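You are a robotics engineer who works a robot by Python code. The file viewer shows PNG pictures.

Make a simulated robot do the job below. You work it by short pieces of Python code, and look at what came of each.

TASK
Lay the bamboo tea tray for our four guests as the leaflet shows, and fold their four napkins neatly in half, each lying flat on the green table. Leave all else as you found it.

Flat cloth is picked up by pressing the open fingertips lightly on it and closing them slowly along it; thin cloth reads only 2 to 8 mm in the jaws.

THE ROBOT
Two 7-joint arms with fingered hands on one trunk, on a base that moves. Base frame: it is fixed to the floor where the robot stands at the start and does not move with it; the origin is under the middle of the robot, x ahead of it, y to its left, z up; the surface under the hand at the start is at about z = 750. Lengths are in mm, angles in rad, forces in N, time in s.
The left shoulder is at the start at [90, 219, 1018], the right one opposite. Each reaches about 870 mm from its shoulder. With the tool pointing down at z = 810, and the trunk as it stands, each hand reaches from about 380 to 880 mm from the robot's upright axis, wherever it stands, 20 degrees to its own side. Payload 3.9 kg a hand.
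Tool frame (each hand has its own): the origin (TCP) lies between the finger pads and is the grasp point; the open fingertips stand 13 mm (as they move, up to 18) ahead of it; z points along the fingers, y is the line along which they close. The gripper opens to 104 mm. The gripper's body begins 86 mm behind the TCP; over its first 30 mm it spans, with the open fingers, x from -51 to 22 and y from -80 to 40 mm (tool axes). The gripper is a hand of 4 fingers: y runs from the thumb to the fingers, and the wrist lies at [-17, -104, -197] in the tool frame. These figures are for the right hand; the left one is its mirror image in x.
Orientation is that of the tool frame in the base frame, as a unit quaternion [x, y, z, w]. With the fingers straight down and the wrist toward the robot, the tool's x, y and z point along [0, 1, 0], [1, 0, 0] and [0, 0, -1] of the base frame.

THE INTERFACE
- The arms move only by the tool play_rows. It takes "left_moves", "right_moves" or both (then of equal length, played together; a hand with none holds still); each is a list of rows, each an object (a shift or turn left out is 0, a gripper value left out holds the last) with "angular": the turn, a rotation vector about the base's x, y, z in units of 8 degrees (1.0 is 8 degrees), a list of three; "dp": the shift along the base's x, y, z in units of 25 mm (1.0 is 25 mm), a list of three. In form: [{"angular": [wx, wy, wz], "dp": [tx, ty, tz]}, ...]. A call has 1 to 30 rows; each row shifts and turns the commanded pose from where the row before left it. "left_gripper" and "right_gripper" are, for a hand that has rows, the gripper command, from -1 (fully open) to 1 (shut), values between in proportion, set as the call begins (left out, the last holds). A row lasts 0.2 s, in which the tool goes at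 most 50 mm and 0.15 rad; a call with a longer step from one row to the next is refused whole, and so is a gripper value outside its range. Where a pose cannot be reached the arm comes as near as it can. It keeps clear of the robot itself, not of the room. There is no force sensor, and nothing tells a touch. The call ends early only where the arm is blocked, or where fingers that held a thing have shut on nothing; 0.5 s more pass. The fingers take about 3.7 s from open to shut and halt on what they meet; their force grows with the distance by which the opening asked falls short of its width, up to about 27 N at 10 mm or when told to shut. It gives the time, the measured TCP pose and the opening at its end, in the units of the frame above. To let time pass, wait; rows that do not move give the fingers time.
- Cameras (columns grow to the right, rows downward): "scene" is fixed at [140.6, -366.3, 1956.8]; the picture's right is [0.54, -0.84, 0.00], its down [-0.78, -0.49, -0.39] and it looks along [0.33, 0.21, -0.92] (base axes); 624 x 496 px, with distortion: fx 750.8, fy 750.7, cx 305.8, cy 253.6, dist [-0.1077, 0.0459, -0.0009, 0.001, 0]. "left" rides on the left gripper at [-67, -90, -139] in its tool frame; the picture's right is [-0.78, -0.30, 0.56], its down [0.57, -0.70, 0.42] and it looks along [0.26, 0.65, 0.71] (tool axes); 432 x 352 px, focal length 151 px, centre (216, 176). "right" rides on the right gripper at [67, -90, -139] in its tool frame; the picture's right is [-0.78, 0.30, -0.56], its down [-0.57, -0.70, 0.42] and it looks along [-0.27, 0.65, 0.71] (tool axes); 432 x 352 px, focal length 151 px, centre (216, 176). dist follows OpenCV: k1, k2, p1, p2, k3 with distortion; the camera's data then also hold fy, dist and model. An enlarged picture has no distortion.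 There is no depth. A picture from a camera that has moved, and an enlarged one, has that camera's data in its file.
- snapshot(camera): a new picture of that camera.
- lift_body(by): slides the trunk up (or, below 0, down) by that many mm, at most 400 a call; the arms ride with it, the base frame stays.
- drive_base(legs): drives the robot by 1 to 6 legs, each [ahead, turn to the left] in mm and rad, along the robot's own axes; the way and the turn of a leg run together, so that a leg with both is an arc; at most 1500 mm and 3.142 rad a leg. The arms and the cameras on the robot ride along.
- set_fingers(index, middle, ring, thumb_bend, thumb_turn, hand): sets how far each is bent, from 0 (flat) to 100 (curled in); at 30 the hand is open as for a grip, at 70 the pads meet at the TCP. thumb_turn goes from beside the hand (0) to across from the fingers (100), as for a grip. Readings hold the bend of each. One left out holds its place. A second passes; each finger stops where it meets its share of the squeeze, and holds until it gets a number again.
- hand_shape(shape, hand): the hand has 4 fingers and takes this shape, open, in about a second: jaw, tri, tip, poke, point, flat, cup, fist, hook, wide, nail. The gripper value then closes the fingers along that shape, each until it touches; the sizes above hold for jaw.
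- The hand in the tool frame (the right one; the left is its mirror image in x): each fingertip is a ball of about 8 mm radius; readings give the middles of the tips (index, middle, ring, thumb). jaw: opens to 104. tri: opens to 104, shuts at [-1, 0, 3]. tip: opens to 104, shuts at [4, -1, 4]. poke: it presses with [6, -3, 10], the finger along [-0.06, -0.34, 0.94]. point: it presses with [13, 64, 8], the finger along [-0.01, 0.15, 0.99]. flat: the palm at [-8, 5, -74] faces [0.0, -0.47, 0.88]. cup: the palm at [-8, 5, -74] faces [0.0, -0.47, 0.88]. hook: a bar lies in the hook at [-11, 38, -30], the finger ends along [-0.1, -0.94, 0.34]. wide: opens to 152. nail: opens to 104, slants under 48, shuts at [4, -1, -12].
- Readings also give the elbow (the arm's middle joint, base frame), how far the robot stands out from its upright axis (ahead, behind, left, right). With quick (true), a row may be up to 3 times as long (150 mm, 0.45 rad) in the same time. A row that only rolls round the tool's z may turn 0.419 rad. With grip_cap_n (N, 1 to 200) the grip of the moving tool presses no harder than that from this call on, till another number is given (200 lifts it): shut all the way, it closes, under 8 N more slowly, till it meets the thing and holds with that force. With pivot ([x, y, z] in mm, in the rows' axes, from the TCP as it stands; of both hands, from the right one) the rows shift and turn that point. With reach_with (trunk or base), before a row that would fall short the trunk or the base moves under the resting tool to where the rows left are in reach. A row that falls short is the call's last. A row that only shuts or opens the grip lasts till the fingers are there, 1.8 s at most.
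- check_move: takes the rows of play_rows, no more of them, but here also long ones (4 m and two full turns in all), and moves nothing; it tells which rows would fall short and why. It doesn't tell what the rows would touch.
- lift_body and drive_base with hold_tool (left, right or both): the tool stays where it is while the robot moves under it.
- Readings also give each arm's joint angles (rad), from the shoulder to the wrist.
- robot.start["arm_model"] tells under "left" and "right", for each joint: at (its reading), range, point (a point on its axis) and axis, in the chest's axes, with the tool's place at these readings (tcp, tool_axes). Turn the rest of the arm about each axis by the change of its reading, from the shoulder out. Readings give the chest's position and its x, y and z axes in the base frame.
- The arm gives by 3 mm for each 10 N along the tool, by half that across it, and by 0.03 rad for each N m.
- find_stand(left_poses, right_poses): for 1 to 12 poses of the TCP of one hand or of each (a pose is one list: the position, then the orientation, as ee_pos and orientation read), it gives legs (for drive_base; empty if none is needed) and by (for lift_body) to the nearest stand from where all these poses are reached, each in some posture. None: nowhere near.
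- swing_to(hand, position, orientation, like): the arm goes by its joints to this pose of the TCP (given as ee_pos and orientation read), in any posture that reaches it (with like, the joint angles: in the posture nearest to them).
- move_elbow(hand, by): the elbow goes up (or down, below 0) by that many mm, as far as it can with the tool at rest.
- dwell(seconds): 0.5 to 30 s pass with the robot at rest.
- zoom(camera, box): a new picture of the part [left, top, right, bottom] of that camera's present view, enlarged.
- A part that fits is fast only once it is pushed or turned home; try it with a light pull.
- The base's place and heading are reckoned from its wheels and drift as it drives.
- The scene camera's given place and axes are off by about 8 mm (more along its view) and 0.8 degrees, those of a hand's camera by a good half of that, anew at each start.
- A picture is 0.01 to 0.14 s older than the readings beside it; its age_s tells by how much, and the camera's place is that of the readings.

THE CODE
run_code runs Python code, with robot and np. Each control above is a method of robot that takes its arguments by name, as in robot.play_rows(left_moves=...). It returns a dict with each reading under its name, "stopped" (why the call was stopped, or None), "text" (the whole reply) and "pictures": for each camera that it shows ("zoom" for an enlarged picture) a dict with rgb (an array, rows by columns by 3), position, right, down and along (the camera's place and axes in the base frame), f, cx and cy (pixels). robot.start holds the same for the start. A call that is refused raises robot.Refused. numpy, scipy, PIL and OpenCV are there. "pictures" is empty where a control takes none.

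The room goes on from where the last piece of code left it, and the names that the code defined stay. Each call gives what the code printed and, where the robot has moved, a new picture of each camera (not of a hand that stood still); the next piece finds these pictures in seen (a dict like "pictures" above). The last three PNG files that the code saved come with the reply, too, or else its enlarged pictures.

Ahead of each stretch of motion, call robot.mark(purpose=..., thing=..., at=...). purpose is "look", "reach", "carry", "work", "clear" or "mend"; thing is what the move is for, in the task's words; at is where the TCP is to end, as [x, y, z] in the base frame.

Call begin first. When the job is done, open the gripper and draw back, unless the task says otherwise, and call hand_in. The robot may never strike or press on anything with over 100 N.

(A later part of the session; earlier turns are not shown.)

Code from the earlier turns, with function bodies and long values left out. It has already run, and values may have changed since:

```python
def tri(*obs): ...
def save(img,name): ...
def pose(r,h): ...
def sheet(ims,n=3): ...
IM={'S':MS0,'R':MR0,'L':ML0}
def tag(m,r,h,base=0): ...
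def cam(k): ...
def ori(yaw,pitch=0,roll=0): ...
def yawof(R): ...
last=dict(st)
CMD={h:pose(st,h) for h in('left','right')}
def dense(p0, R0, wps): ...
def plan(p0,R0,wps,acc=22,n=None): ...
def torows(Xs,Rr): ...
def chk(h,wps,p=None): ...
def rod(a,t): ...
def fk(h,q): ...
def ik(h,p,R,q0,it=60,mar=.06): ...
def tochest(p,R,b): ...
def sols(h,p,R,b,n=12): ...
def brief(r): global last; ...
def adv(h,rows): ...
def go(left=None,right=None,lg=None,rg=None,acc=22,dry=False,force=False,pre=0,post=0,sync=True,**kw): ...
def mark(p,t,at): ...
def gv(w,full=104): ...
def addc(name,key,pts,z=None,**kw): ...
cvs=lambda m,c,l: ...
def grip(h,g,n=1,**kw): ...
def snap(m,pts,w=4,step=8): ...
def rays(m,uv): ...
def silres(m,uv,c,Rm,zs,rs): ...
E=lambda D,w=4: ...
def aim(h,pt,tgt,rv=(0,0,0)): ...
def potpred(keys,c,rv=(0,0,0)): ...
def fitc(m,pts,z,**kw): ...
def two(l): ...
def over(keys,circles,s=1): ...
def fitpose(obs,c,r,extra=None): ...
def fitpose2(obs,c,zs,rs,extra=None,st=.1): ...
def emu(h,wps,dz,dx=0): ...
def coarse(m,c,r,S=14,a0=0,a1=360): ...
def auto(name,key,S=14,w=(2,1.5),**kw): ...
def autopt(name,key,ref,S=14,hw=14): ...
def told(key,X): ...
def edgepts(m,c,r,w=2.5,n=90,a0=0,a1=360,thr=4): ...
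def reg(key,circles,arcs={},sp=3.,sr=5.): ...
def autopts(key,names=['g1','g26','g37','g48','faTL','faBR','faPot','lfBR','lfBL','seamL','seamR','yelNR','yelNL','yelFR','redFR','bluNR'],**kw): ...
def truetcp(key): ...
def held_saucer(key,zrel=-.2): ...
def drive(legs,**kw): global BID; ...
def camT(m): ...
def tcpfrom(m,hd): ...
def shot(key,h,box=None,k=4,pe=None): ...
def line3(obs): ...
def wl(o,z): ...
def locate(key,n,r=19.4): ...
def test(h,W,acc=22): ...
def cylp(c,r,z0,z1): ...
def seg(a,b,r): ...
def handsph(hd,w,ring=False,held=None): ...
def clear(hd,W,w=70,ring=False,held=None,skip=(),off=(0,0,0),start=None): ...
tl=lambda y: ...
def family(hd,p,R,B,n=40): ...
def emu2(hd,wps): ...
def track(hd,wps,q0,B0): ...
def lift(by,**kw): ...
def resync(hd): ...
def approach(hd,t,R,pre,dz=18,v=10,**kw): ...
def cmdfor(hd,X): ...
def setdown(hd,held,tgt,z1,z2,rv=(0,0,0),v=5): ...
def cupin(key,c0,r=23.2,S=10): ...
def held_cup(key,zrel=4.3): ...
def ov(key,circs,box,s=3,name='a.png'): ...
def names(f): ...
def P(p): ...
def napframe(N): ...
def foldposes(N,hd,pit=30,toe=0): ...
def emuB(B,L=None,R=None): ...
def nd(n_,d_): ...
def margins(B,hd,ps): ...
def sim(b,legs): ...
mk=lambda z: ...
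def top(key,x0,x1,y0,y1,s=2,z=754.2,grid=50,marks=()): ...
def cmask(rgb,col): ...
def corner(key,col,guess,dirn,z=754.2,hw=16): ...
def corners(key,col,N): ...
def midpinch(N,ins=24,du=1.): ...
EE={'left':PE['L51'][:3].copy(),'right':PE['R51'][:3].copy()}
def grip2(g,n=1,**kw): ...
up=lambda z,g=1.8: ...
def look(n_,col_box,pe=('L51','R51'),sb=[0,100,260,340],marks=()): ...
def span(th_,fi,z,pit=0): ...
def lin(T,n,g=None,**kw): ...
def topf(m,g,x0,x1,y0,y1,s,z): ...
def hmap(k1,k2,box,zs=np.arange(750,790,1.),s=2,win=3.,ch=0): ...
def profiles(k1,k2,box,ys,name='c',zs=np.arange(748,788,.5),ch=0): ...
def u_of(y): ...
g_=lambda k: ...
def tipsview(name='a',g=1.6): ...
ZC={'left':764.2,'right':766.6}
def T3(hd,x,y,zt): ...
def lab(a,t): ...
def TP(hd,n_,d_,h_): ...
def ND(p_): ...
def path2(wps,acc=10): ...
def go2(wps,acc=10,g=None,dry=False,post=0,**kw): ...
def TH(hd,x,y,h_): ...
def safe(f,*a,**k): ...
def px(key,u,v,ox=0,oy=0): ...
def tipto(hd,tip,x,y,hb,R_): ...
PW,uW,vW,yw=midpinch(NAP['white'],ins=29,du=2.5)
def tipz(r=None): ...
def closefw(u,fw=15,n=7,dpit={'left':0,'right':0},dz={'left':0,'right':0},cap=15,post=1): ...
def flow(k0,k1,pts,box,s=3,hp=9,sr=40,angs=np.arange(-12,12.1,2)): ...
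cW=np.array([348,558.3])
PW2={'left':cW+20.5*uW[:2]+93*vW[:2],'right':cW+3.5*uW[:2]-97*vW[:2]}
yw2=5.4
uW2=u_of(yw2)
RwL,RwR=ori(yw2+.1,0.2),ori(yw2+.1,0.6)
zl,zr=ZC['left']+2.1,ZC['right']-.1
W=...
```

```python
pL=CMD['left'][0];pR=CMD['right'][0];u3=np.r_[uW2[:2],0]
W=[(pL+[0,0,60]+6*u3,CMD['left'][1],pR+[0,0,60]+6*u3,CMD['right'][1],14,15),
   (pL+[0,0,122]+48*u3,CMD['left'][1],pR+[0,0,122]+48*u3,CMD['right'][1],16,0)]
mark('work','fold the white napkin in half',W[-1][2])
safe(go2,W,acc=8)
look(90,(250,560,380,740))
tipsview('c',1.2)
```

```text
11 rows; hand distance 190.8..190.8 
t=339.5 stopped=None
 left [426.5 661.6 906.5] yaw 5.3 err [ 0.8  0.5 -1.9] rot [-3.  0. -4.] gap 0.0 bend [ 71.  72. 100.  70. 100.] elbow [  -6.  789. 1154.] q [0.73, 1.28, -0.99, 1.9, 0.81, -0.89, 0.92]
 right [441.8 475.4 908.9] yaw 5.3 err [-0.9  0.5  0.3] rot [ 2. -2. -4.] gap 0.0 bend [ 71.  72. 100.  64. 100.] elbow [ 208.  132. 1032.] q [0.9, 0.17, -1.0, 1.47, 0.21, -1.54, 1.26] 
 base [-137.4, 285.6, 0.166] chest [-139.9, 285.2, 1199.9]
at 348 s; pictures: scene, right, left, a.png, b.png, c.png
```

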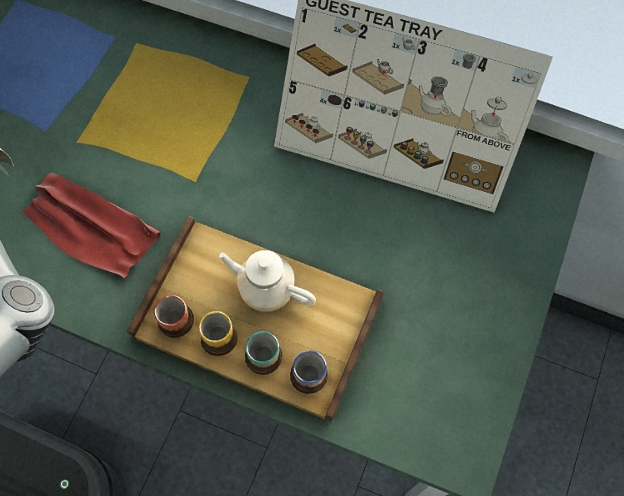

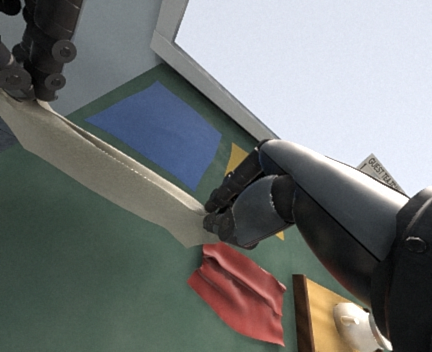

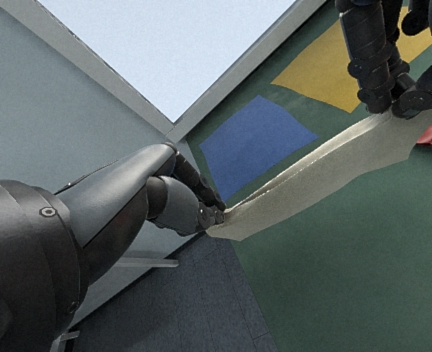

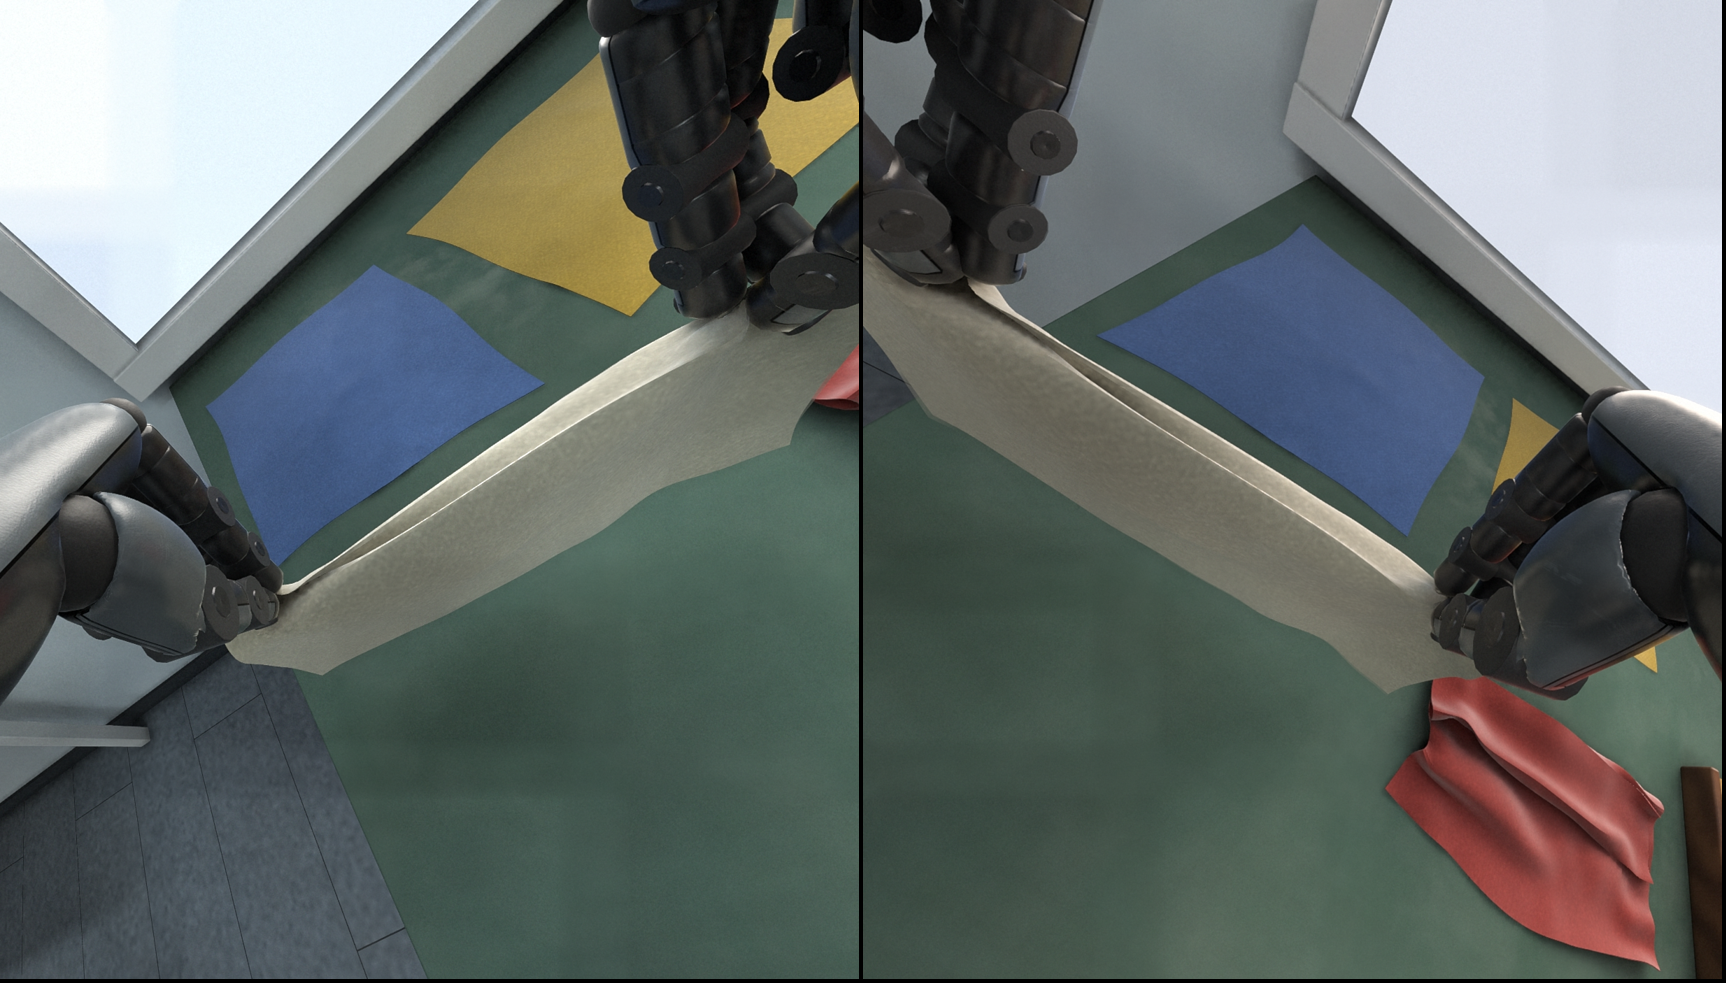

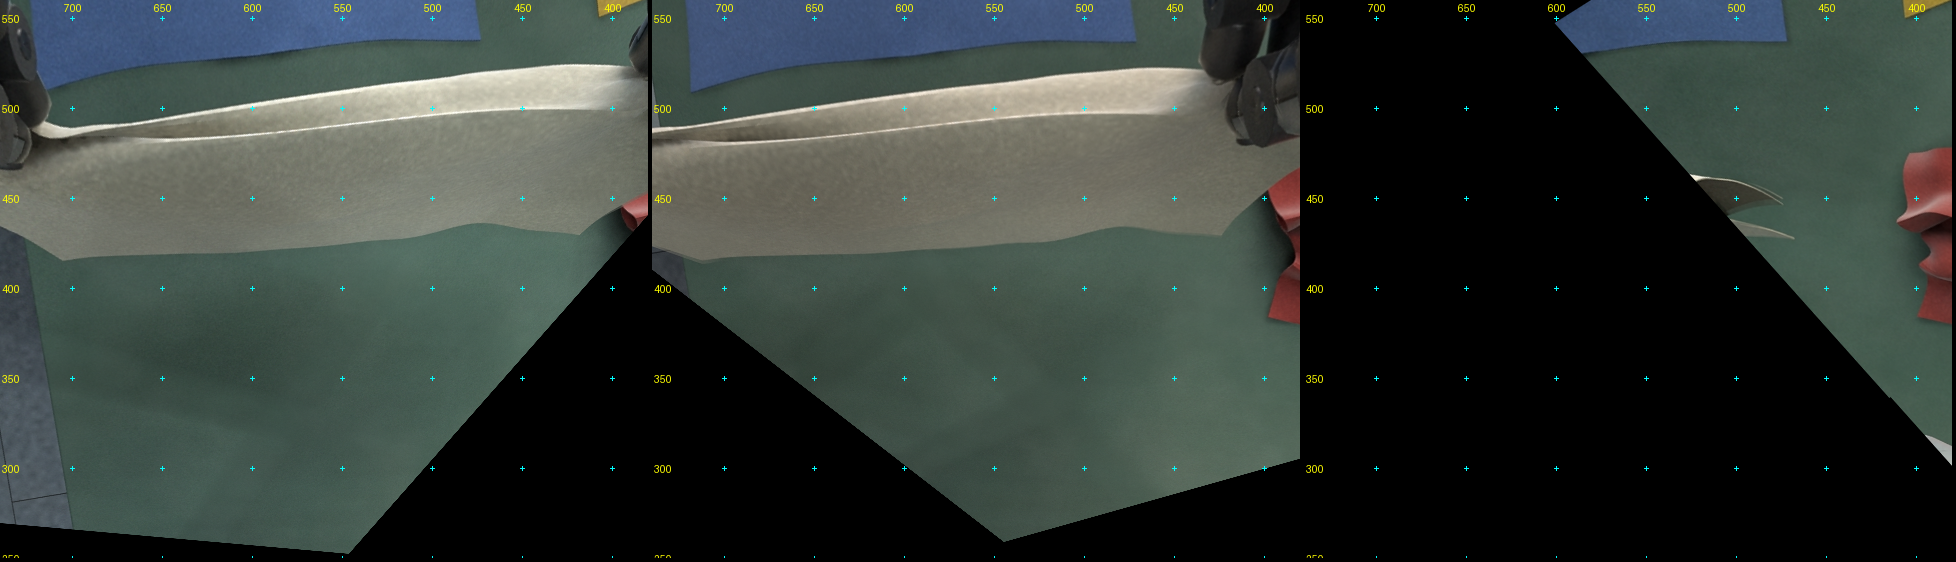

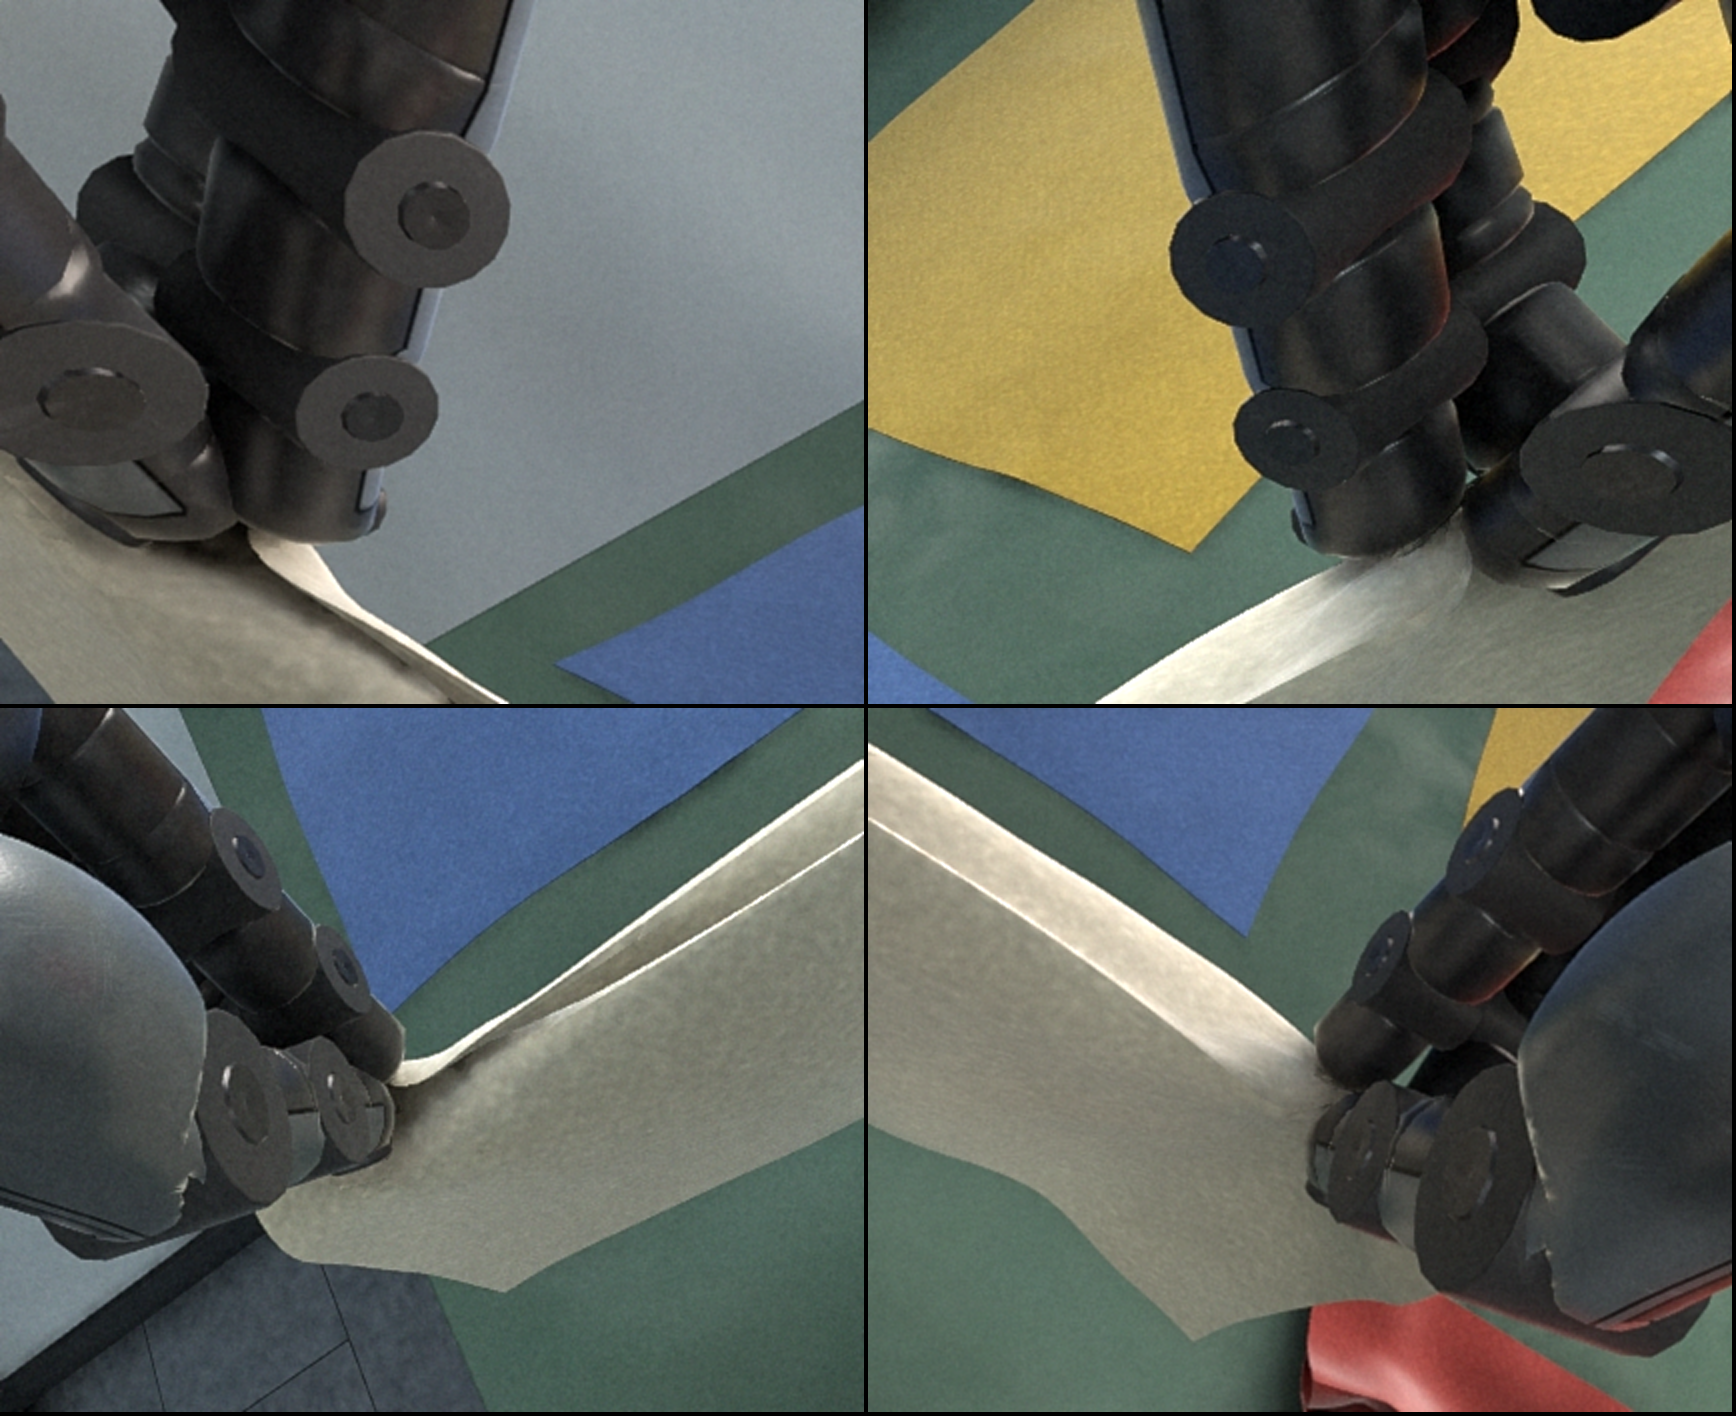

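```python
def LR2(n_,uL,vL,uR,vR): return tri((cam('L%d'%n_),500+uL/.7,vL/.7),(cam('R%d'%n_),(uR-863)/.7,vR/.7))
print('NL',LR2(90,322,675,931,416),'NR',LR2(90,790,445,1388,692))
print('blueNR',LR2(90,544,384,1408,536),'blueFR',LR2(90,374,266,1484,378),'blueFL',LR2(90,207,406,1303,225))
shot('Sf','scene',[0,130,50,190]);
shot('Lf','left',[330,90,432,200],pe='L51');shot('Rf','right',[0,80,110,180],pe='R51')
save(sheet([up(IM['Sf'],1.2),up(IM['Lf'],1.2),up(IM['Rf'],1.2)],2),'a')
for hd in('left','right'): print(hd,(pose(last,hd)[0]+EE[hd]).round(1))
```

```text
NL (array([407.5, 692.9, 784.3]), [0.2, 0.2]) NR (array([420. , 436.3, 786.6]), [0.7, 0.7])
blueNR (array([548.7, 468.2, 738.8]), [0.1, 0.1]) blueFR (array([809.1, 496.4, 738.4]), [0.7, 0.7]) blueFL (array([762.2, 746. , 753.1]), [0.1, 0.1])
left [417.1 660.  908.2]
right [432.6 470.1 909.4]
at 351 s; pictures: a.png
```

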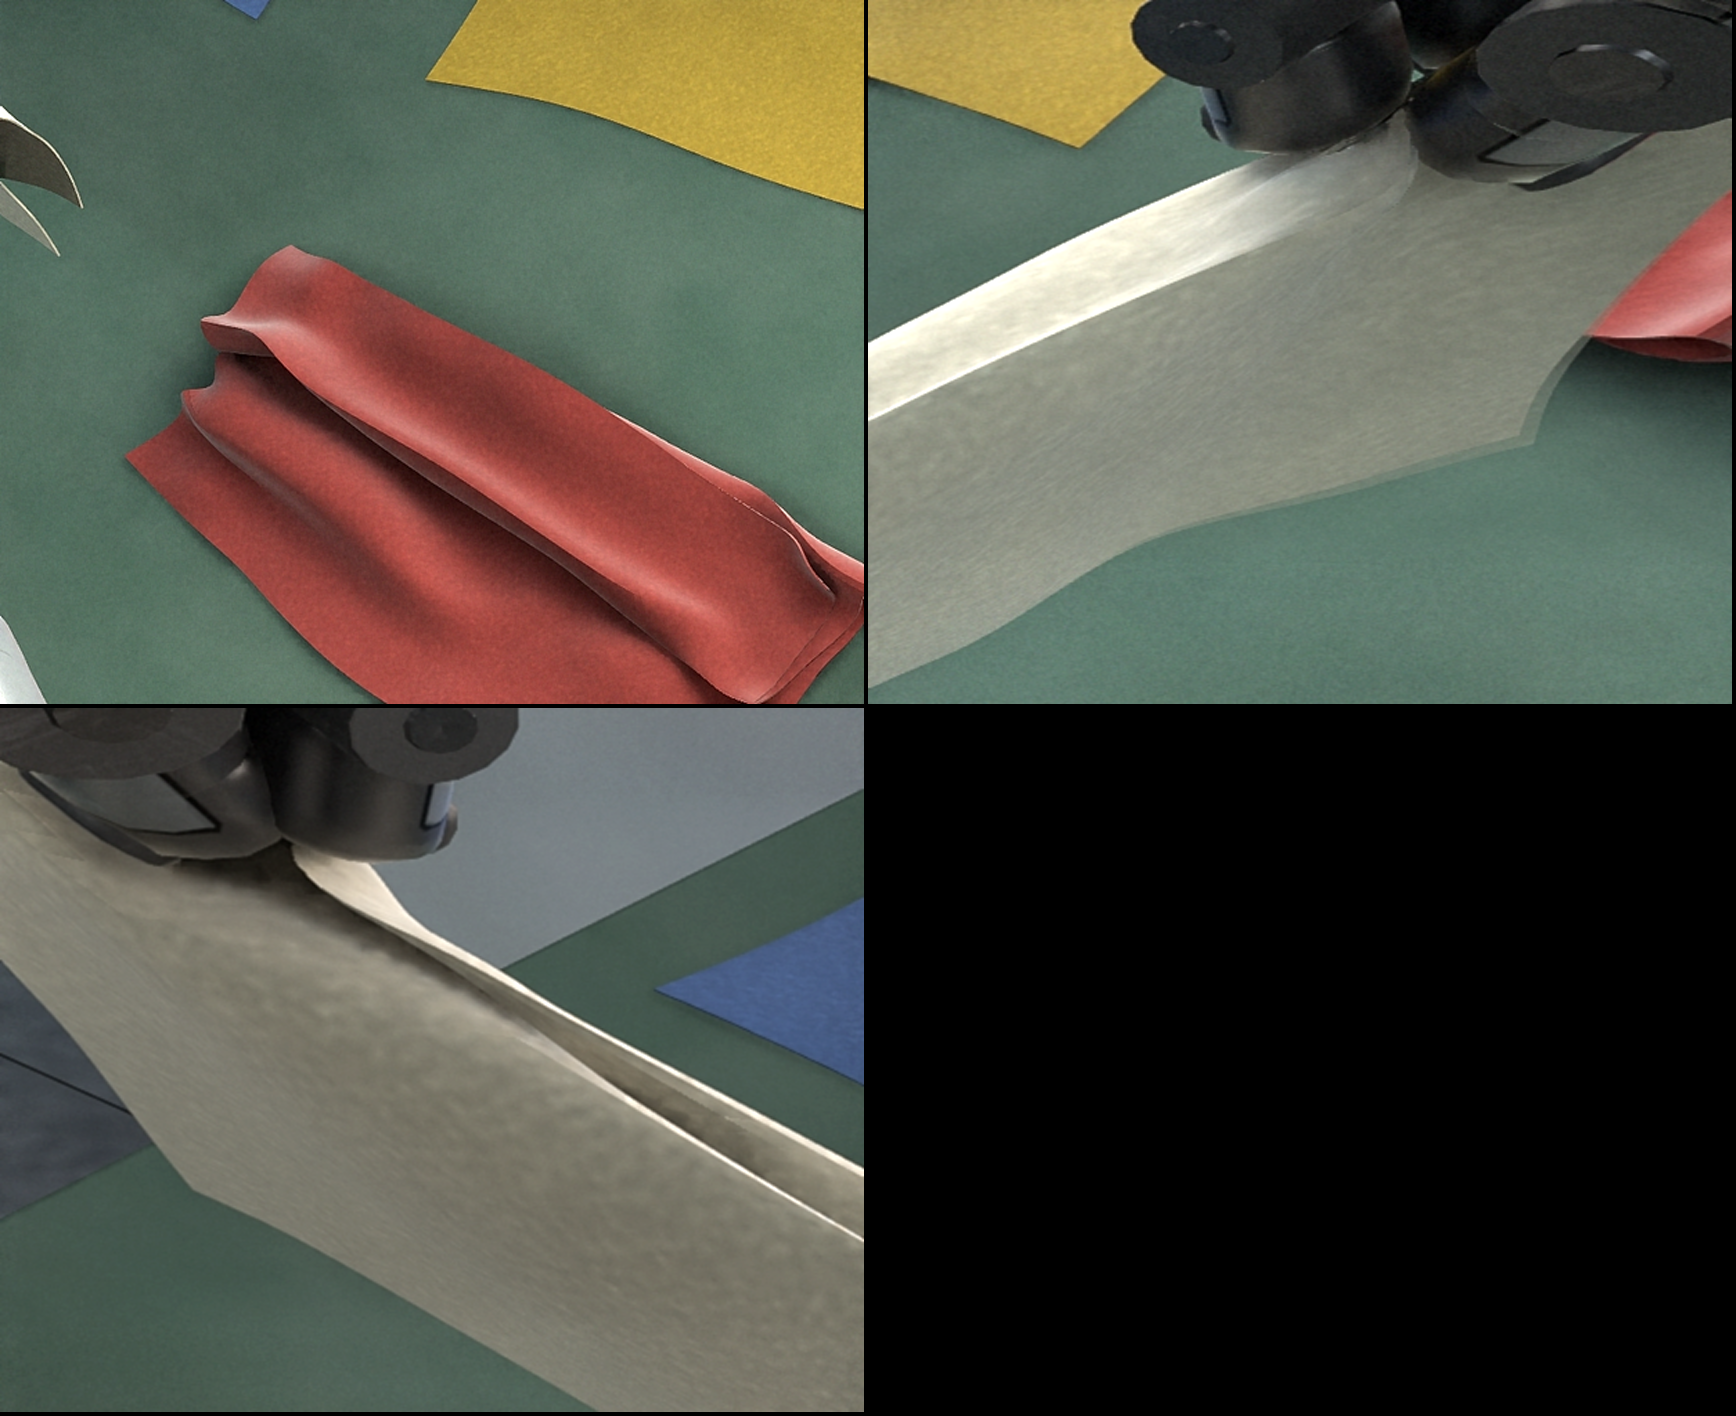

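```python
def lay(dL,dR,n0,n1,yL,yR,h0=130,hL=23,hR=25,pit=30):
    f=lambda a:n0+(n1-n0)*a
    return [(TP('left',f(0),dL,h0),ori(yL,4),TP('right',f(0),dR,h0-3),ori(yR,4),14,10),
            (TP('left',f(.3),dL,100),ori(yL,12),TP('right',f(.3),dR,97),ori(yR,12),14,12),
            (TP('left',f(.72),dL,48),ori(yL,24),TP('right',f(.72),dR,48),ori(yR,24),12,12),
            (TP('left',f(1),dL,hL),ori(yL,pit),TP('right',f(1),dR,hR),ori(yR,pit),9,0)]
W=lay(579,388.2,514,378,10.3,10.3)
go2(W,acc=8,dry=True)
mark('work','fold the white napkin in half',W[-1][2])
safe(go2,W,acc=8)
look(91,(200,500,380,740))
tipsview('c',1.2)
```

```text
19 rows; hand distance 190.7..190.8 
19 rows; hand distance 190.7..190.8 
t=357.5 stopped=None
 left [284.8 636.7 773.5] yaw 10.4 err [ 0.5  0.7 -2. ] rot [-0. -1.  2.] gap 0.0 bend [ 70.  71.  97.  70. 100.] elbow [-179.  754. 1047.] q [-0.21, 1.08, -0.71, 1.87, -1.01, -0.62, 2.02]
 right [315.5 452.3 778.2] yaw 10.2 err [-0.8  0.6 -0.5] rot [-2.  7. -1.] gap 0.0 bend [ 71.  72. 100.  64. 100.] elbow [129.  63. 956.] q [0.53, 0.29, -1.5, 1.56, -0.64, -1.4, 1.78] 
 base [-137.4, 285.6, 0.166] chest [-140.1, 285.3, 1200.3]
at 359 s; pictures: scene, right, left, a.png, b.png, c.png
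```

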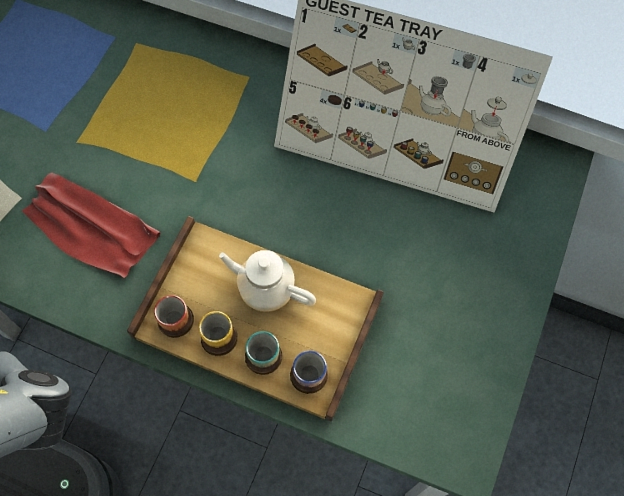

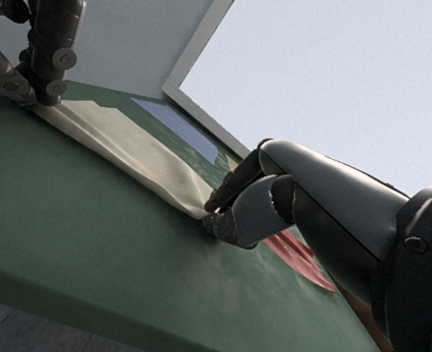

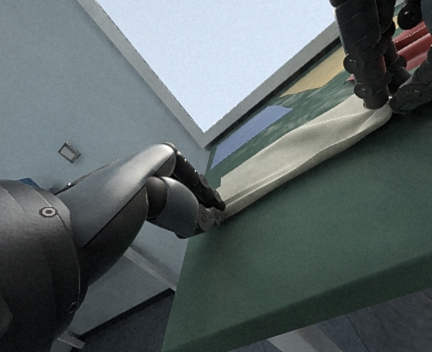

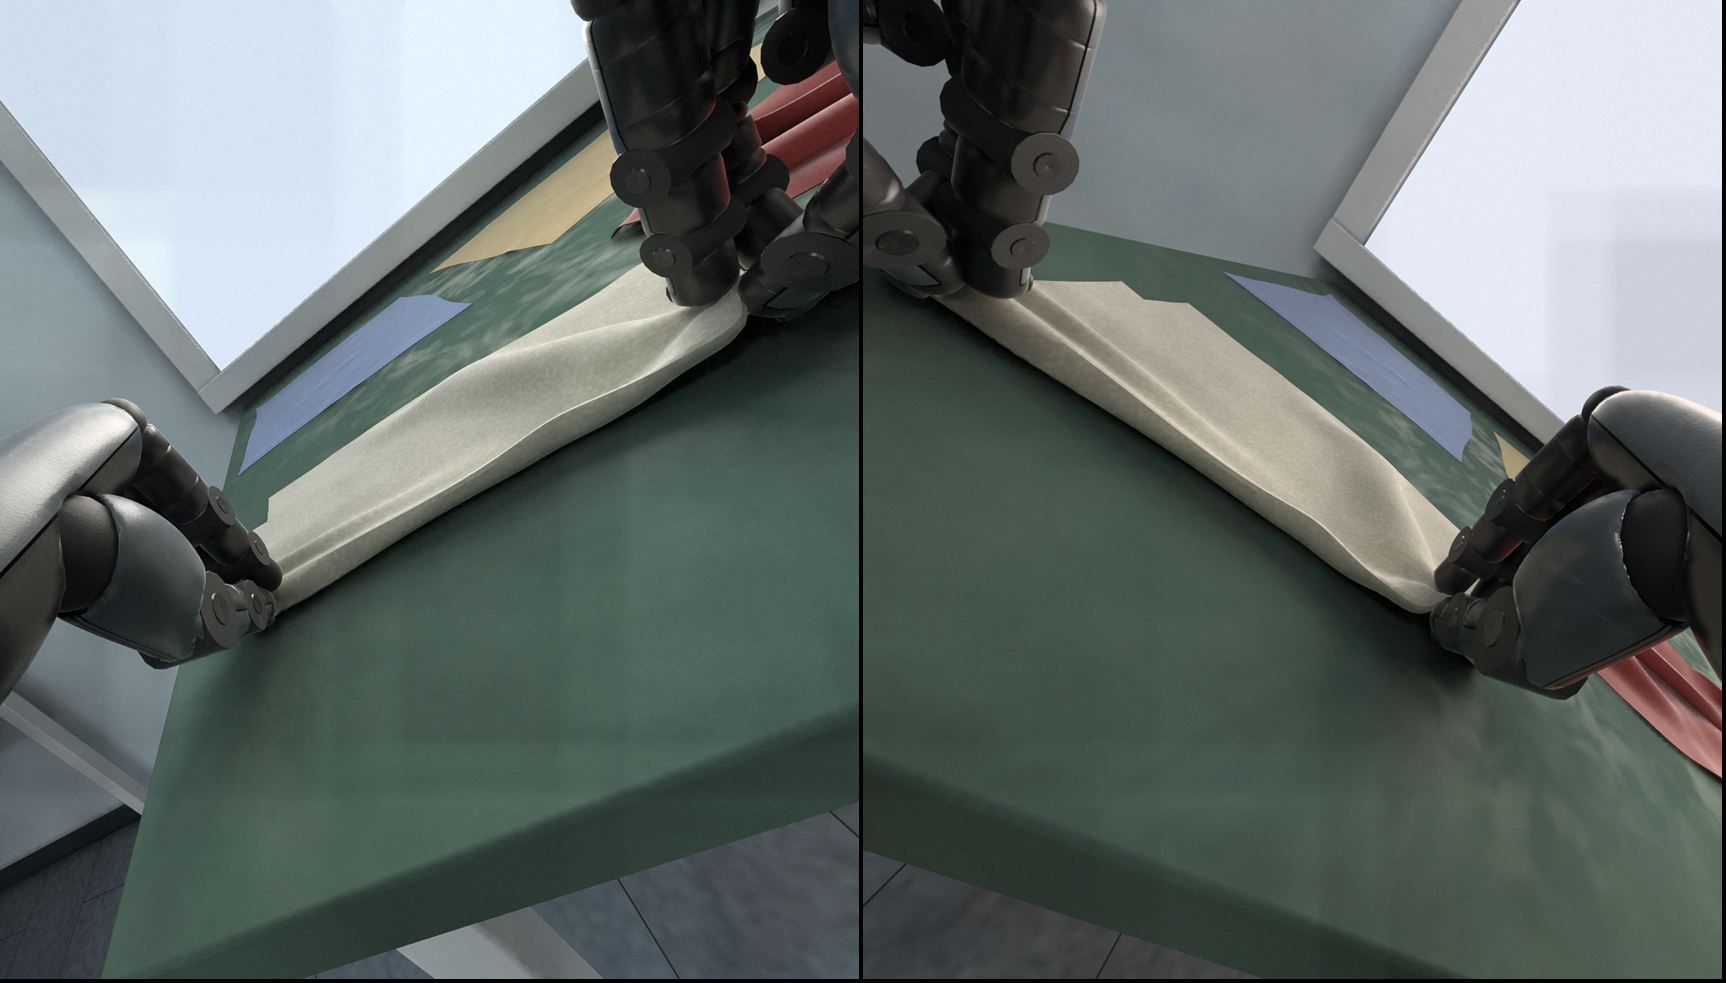

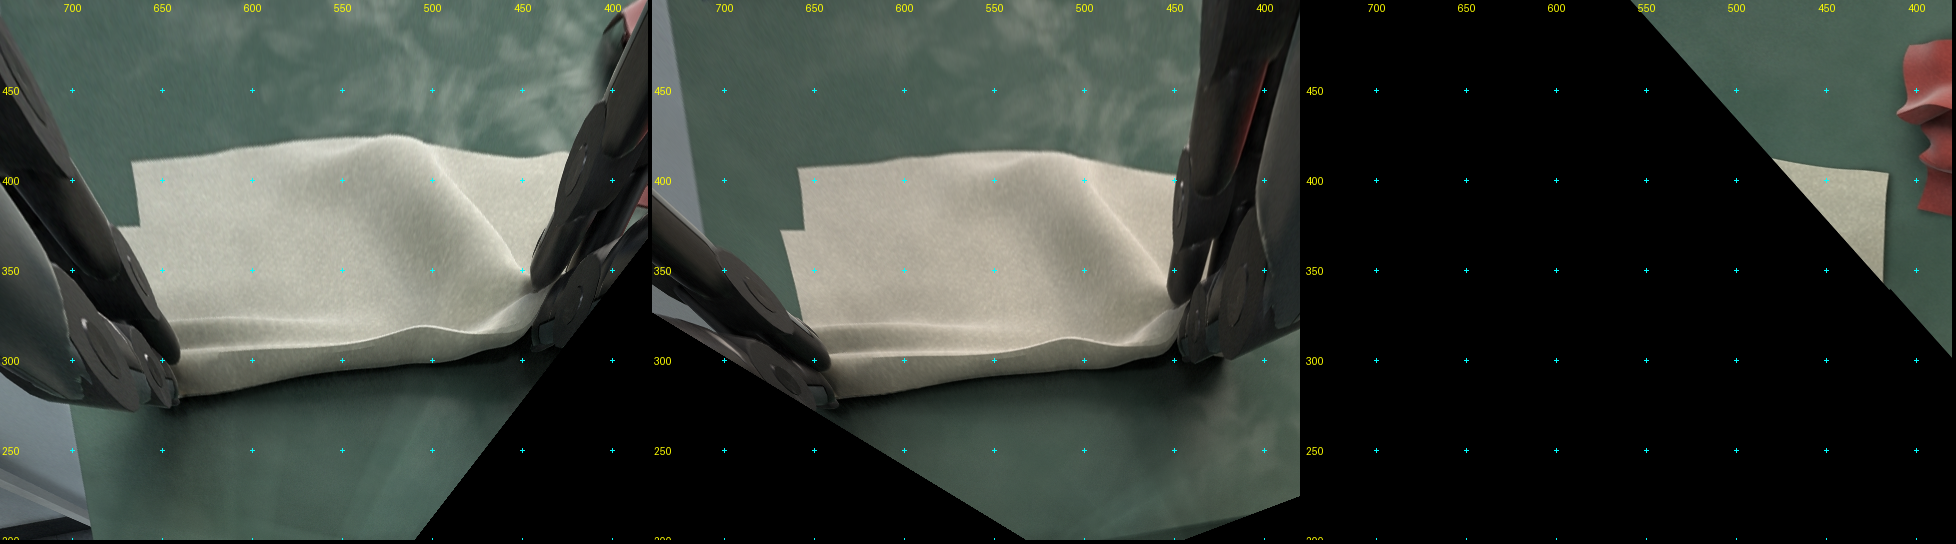

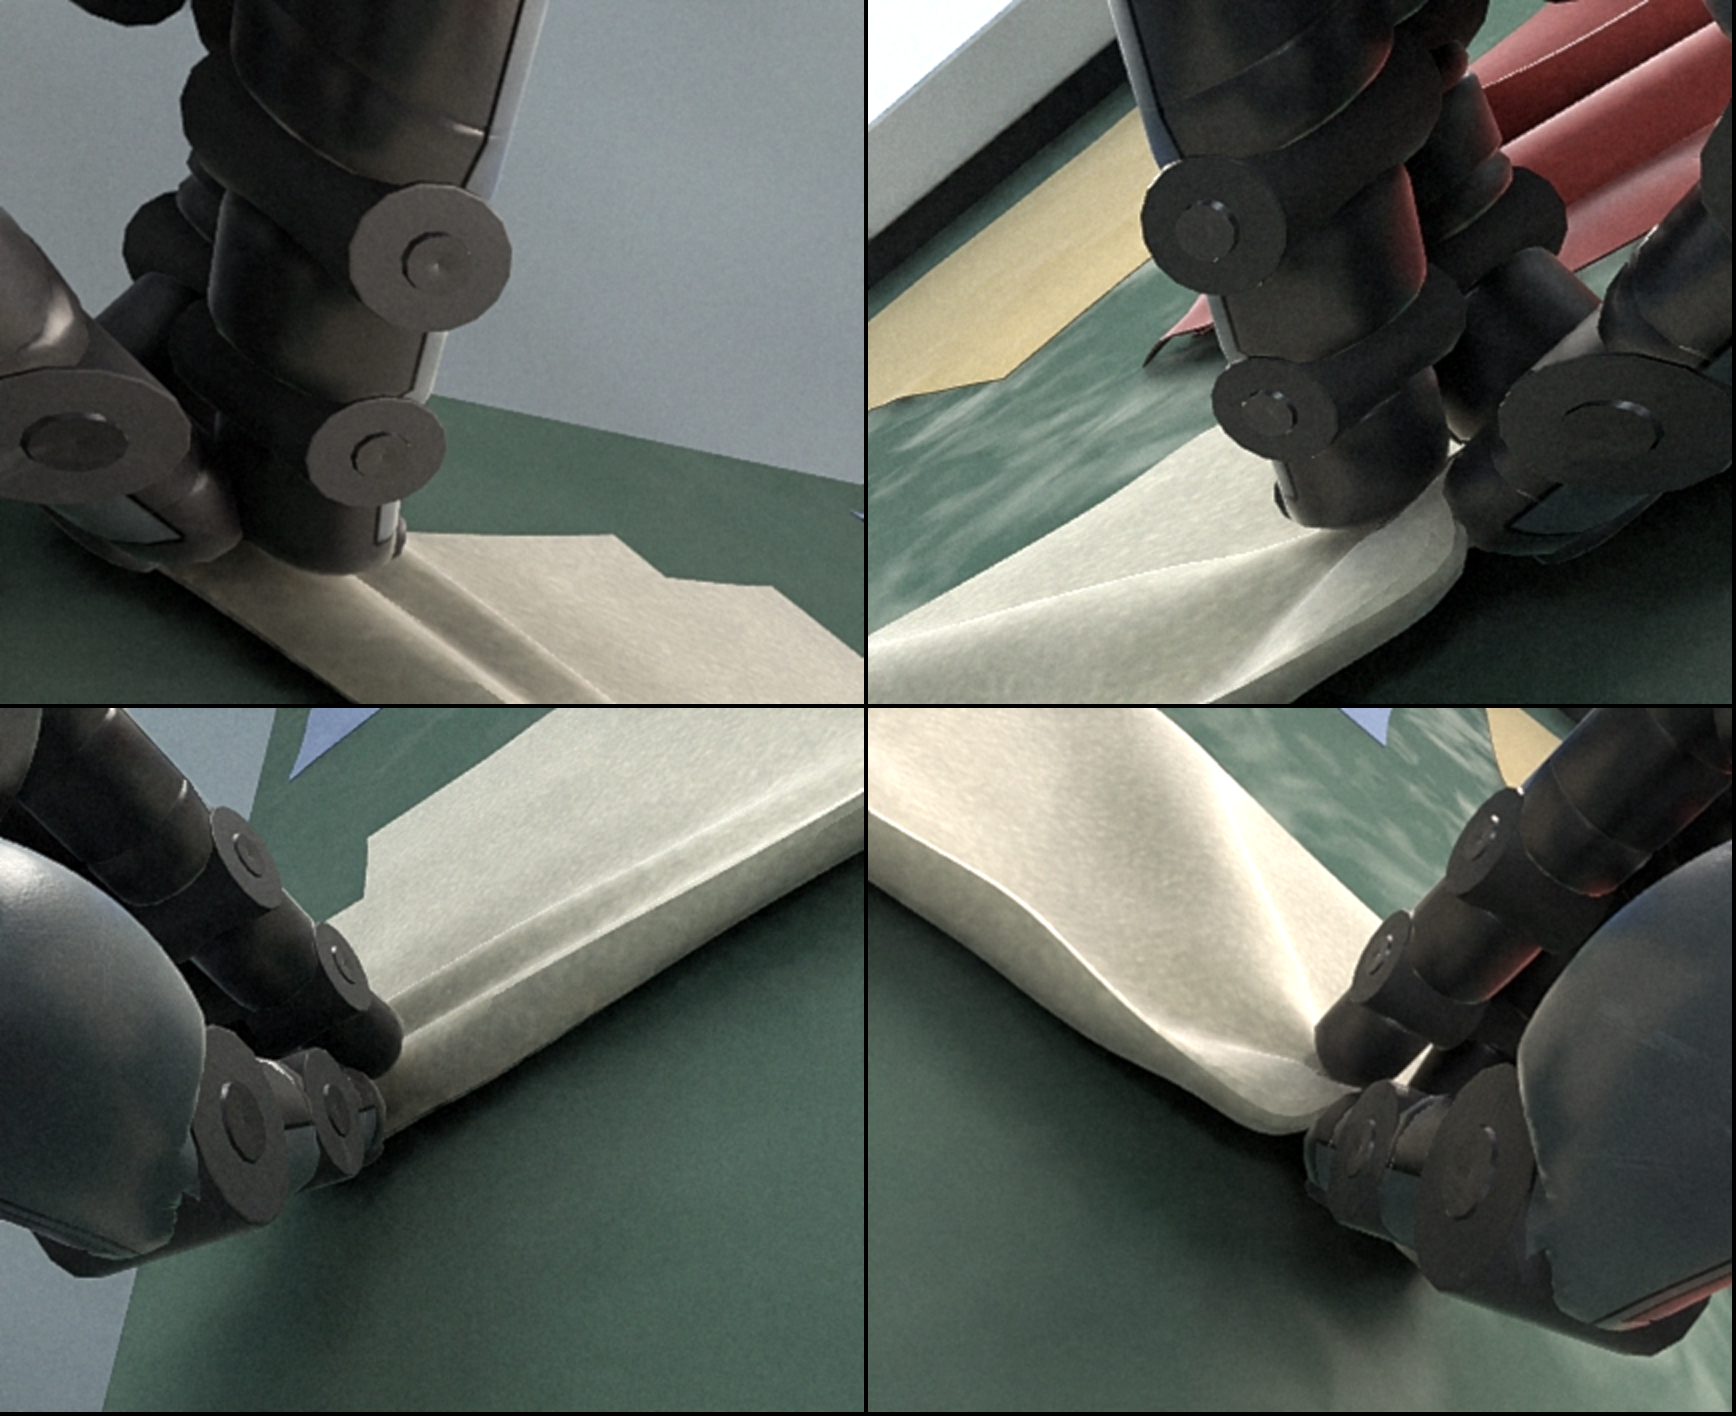

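```python
W=[(TP('left',372,579,27),ori(10.3,29),TP('right',372,388.2,29),ori(10.3,29),2.5,3),
   (TP('left',368,579,60),ori(10.3,20),TP('right',368,388.2,60),ori(10.3,20),14,15),
   (TP('left',440,579,80),ori(10.3,0),TP('right',440,388.2,80),ori(10.3,0),24,0)]
mark('clear','white napkin',W[-1][2])
safe(go2,W,acc=12,g=gv(30))
look(92,(200,500,380,740))
```

```text
11 rows; hand distance 190.8..190.8 
t=362.2 stopped=None
 left [346.  647.6 830.5] yaw 10.3 err [ 0.6  1.1 -2. ] rot [-4. -5.  0.] gap 31.4 bend [ 58.  58.  95.  58. 100.] elbow [ -63.  795. 1124.] q [0.4, 1.31, -0.94, 2.06, 0.45, -0.87, 1.2]
 right [376.1 463.4 834.1] yaw 10.6 err [-1.3  1.2  0.4] rot [-3. -0.  4.] gap 29.8 bend [ 58.  58.  95.  58. 100.] elbow [168. 101. 986.] q [0.68, 0.21, -1.1, 1.6, 0.08, -1.47, 1.27] 
 base [-137.5, 285.6, 0.166] chest [-140.7, 285.1, 1201.0]
at 362 s; pictures: scene, right, left, a.png, b.png
```

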